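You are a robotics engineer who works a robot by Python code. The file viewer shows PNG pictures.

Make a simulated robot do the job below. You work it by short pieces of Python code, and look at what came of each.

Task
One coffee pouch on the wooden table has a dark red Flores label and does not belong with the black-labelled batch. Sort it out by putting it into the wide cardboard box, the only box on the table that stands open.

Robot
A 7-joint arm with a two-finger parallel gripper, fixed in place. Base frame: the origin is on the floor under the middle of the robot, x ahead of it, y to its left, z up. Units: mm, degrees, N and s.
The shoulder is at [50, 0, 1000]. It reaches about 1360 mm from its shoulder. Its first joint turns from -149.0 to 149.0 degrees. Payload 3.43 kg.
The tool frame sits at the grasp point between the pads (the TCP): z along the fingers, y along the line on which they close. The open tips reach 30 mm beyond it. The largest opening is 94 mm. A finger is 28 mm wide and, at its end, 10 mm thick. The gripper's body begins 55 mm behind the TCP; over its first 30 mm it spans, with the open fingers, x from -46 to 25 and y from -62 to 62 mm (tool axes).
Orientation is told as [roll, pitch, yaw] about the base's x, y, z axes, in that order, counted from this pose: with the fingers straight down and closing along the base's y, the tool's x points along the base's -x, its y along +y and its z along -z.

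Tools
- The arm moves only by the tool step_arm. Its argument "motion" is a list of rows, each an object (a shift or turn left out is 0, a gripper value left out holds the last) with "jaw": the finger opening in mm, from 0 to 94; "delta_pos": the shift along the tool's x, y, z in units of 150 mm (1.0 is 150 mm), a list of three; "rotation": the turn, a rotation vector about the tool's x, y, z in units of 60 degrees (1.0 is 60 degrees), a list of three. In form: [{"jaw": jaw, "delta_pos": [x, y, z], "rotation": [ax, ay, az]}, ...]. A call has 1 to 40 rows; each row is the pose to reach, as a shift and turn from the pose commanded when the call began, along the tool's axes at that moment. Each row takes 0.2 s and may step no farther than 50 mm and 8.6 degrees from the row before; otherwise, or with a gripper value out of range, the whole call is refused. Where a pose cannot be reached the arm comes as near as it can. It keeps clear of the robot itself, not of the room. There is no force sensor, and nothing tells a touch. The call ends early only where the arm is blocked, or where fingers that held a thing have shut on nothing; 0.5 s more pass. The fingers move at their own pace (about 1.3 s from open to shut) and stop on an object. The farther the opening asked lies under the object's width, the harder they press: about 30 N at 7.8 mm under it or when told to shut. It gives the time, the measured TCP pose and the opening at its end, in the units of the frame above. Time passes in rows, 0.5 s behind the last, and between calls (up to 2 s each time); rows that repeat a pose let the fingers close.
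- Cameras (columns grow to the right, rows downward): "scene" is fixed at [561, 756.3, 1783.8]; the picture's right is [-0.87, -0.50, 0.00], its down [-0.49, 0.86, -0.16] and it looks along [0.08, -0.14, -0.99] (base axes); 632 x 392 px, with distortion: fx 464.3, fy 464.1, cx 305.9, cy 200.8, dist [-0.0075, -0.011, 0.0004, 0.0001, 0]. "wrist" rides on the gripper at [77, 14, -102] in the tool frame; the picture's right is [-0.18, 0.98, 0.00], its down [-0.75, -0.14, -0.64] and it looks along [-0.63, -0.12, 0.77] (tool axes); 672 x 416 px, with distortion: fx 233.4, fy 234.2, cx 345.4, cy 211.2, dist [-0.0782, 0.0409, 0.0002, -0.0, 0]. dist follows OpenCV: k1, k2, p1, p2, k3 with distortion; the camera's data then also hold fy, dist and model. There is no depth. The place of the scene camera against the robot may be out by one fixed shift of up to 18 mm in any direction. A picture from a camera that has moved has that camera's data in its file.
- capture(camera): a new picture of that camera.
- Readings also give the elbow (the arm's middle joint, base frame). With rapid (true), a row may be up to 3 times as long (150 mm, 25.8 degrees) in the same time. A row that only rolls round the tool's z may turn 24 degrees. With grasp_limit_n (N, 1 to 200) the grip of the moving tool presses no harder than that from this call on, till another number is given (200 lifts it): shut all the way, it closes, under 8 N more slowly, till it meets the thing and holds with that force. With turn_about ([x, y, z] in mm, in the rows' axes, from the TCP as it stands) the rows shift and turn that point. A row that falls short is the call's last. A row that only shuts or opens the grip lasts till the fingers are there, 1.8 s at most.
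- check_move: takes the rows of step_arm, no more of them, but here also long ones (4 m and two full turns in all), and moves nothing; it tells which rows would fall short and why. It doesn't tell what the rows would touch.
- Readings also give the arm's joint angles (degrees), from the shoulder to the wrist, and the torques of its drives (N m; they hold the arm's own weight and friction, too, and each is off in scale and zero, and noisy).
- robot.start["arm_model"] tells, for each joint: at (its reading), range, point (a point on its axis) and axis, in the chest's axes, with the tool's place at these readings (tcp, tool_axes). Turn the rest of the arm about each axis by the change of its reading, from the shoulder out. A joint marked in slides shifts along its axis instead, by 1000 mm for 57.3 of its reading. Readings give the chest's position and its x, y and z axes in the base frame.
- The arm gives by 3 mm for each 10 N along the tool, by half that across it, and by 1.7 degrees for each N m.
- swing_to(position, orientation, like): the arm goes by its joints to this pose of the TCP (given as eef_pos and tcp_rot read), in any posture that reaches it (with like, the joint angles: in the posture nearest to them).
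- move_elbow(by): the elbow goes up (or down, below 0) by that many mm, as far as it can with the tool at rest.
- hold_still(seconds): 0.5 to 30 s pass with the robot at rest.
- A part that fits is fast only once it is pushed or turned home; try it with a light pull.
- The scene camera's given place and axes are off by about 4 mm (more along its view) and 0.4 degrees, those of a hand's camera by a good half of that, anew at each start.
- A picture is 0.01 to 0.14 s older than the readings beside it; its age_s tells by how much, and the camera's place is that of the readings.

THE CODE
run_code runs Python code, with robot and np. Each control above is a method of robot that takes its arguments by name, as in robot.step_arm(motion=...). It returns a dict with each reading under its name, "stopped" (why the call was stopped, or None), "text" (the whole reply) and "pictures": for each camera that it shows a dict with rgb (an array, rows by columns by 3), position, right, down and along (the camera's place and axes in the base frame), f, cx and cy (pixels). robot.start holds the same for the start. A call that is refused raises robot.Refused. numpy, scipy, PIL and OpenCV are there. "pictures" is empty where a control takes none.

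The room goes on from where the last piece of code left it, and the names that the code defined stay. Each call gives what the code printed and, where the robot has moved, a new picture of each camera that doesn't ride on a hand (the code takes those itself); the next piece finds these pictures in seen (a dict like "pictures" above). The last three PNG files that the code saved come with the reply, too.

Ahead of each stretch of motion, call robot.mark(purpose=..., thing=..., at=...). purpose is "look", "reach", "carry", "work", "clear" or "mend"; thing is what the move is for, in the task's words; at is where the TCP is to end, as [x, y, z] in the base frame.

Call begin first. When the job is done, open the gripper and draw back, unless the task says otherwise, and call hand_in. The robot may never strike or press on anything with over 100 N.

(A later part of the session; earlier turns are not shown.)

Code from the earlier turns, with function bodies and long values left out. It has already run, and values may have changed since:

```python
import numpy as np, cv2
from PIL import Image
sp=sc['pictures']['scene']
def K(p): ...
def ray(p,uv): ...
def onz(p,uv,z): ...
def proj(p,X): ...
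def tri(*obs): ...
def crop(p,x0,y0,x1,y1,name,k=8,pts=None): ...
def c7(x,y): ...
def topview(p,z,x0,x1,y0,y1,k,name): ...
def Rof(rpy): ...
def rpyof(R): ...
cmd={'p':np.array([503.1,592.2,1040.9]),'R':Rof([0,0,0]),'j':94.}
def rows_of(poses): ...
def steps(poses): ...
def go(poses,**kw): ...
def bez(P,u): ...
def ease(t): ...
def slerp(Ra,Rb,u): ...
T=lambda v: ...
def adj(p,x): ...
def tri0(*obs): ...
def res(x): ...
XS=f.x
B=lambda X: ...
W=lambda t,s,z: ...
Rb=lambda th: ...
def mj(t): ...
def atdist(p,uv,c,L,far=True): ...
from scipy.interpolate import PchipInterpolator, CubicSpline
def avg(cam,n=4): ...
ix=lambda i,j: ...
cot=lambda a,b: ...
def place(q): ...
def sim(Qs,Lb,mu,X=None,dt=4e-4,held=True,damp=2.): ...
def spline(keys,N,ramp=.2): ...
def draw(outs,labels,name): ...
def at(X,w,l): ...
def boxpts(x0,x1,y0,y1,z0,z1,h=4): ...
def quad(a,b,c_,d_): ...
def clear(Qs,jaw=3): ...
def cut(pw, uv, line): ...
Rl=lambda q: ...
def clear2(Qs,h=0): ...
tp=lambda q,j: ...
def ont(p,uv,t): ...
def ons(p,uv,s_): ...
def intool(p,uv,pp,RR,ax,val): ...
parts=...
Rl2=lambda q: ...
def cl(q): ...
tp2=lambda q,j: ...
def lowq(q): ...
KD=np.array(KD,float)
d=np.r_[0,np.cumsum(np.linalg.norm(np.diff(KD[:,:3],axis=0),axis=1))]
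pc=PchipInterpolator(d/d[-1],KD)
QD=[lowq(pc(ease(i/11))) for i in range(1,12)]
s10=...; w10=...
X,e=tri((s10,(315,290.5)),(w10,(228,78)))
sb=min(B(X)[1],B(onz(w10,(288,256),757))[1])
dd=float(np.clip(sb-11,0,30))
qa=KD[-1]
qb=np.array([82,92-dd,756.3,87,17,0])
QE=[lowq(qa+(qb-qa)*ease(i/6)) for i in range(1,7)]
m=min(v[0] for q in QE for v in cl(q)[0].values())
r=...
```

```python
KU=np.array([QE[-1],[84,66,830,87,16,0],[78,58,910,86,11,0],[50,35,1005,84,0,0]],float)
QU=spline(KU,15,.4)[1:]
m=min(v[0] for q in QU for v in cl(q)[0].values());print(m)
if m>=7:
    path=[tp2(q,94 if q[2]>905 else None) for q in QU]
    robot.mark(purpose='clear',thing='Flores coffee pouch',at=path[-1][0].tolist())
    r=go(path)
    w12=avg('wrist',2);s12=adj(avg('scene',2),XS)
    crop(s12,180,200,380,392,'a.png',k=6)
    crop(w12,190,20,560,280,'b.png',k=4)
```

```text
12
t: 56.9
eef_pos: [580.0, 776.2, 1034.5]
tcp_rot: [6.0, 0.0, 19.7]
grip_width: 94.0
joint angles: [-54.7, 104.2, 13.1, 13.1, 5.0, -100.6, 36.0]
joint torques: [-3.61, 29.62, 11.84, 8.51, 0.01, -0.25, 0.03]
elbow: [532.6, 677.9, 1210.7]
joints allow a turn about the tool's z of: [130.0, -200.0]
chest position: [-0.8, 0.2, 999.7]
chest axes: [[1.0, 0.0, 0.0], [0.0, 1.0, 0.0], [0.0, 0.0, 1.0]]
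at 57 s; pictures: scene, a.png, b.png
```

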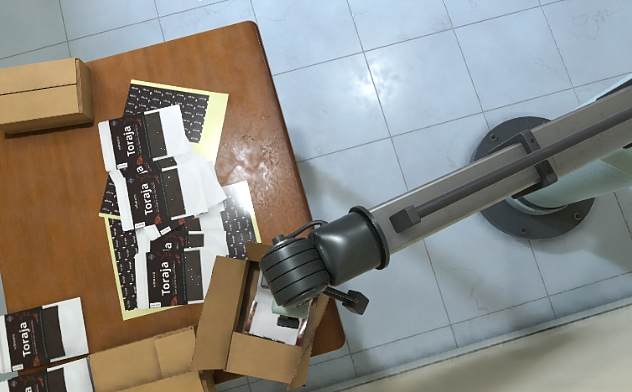

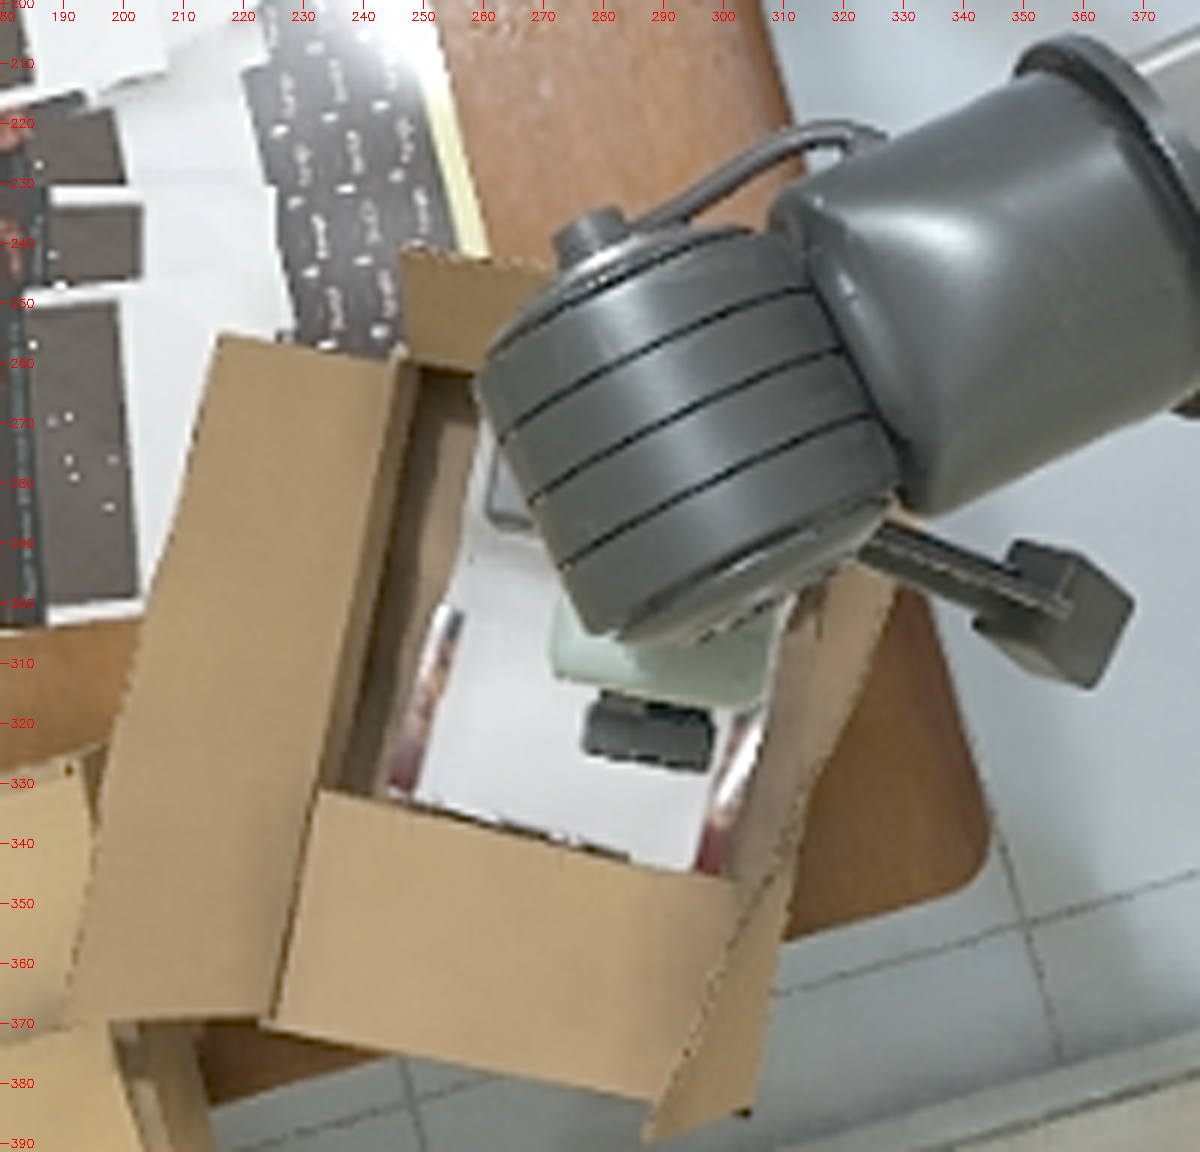

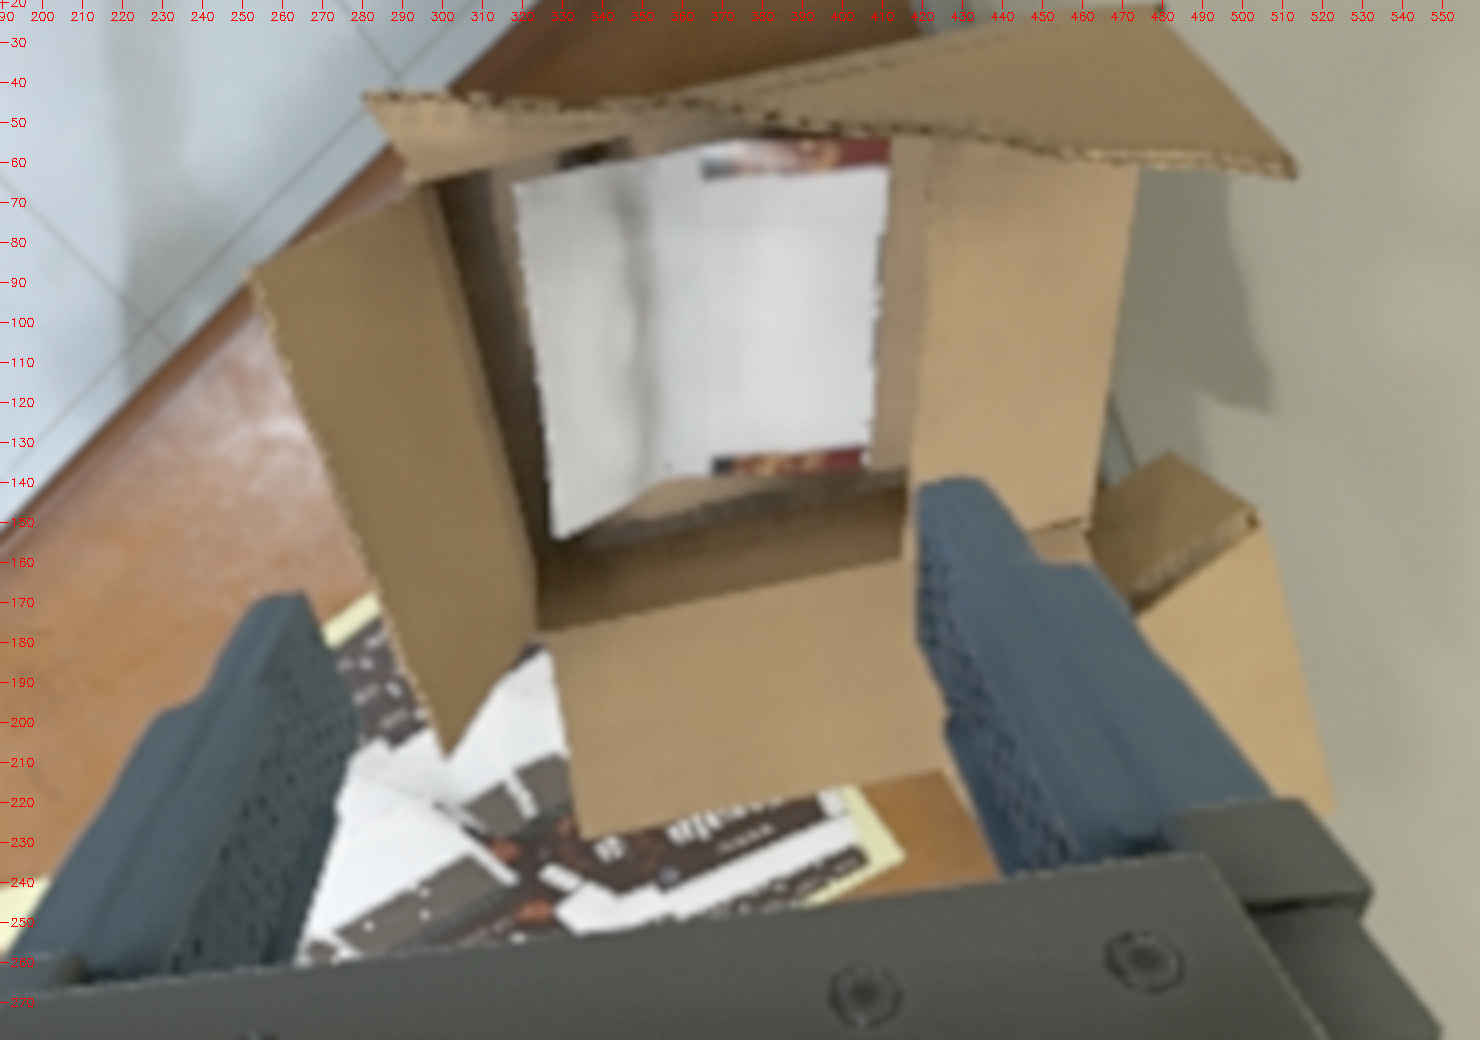

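```python
w13=avg('wrist',4);s13=adj(avg('scene',4),XS)
crop(w13,300,40,440,170,'a.png',k=9)
for nm,a,b in [('label end R',(255.5,301.5),(367.5,134)),('label end L',(302,318.5),(365,64))]:
    X,e=tri((s13,a),(w13,b));print(nm,B(X),e)
for t in(130,135,140):print(t,'far R',ont(w13,(406,137),t),'near R',ont(w13,(328,154.5),t),'bend',ont(w13,(355,139.5),t))
print('side in scene',[B(onz(s13,(244,331),z)) for z in(770,800)],[B(onz(s13,(259.5,268),z)) for z in(770,800)])
print('flap edge',proj(w13,[W(45,148,837),W(77,147,840),W(157,144,826)]))
print('box corners',B(onz(s13,(216,255),875)),B(onz(s13,(286.5,390.3),897)))
raw=robot.capture(camera='scene')['pictures']['scene']['rgb']
df=np.abs(raw.astype(float)-sp['rgb']).max(-1)
Image.fromarray(np.clip(df*3,0,255).astype(np.uint8)).resize((1264,784)).save('c.png')
```

```text
label end R [129.7  85.4 754.3] [0.2, 0.2]
label end L [ 26.3 101.5 735.8] [3.7, 3.7]
130 far R [130.  138.8 797.4] near R [130.   13.9 799.3] bend [130.   61.8 765.1]
135 far R [135.  142.1 786.6] near R [135.   13.2 788.5] bend [135.   62.6 753.3]
140 far R [140.  145.3 775.7] near R [140.   12.5 777.8] bend [140.   63.5 741.5]
side in scene [array([140.4, 148.2, 770. ]), array([137.1, 144.2, 800. ])] [array([133.1,  13.8, 770. ]), array([130. ,  13.8, 800. ])]
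flap edge [[421.42141963  81.41468318]
 [421.2946777  109.05066197]
 [415.51315751 159.95102015]]
box corners [209.8   3.9 875. ] [ 31.1 219.5 897. ]
at 57 s; pictures: a.png, c.png
```

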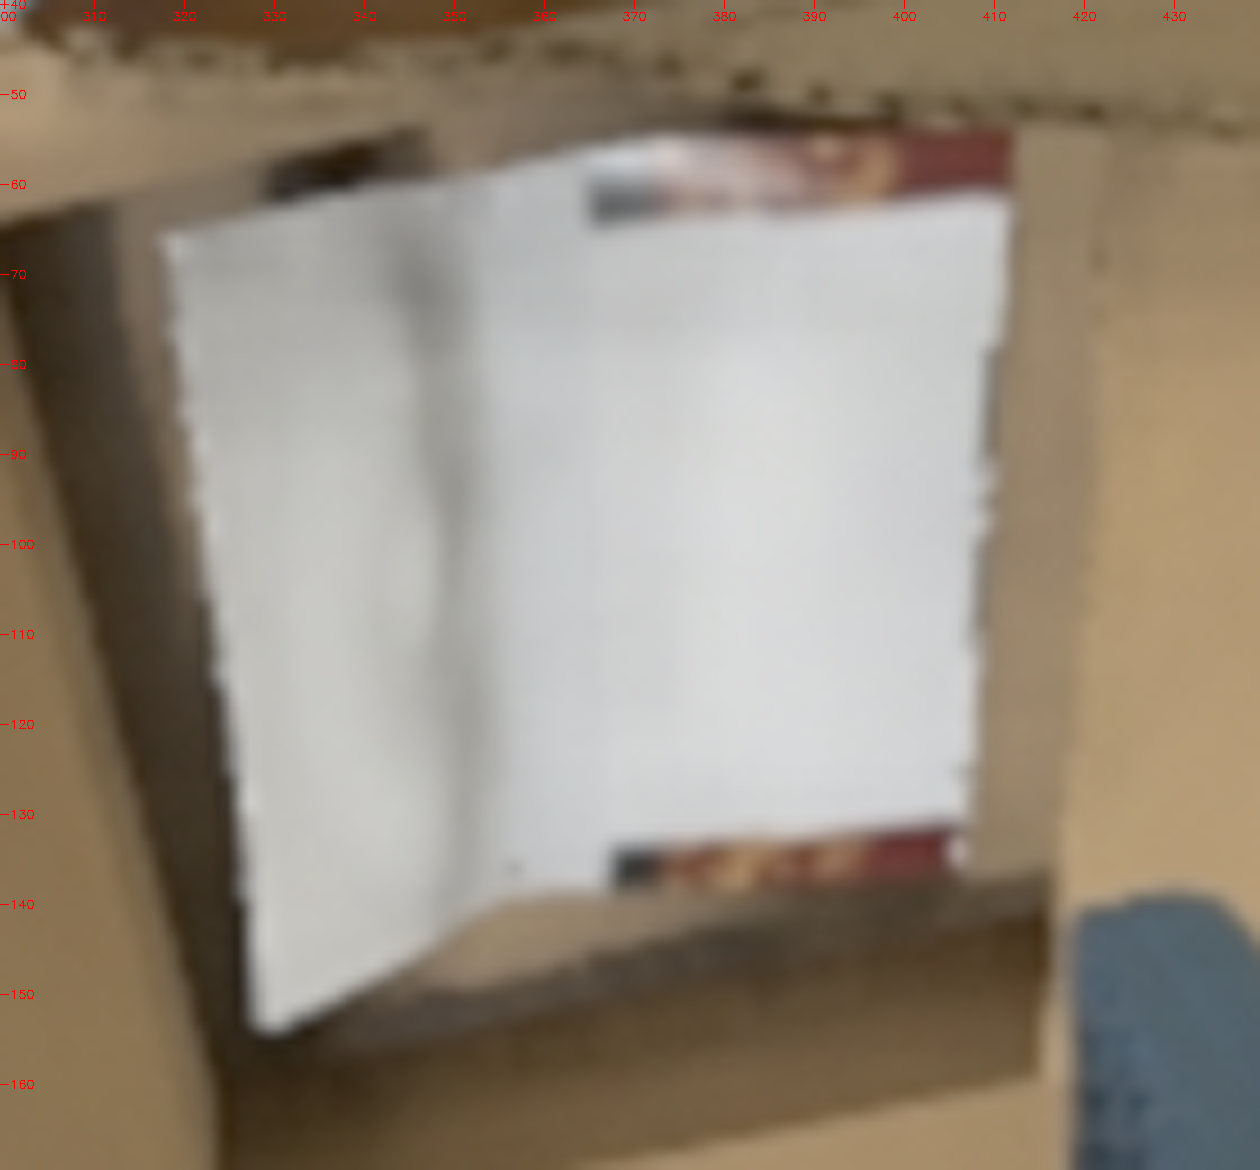

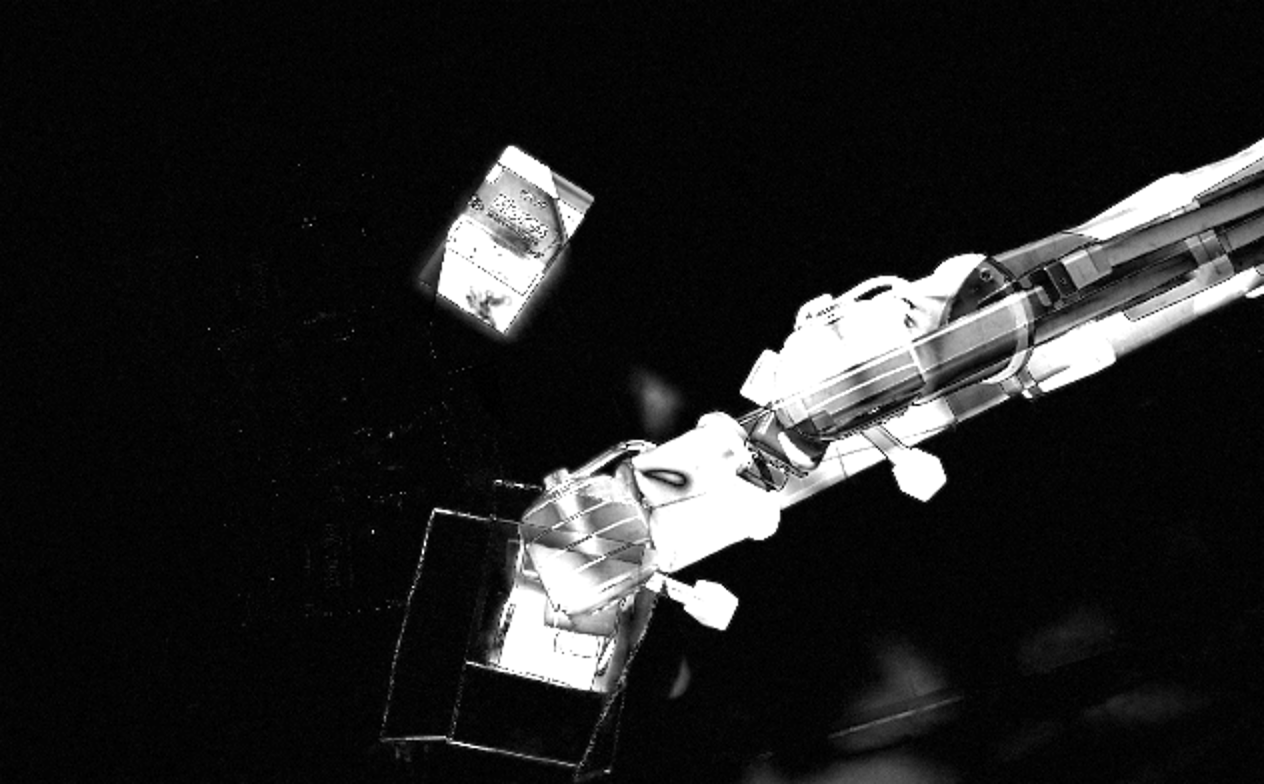

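Request:
hand_in()

```text
Handed in.
```

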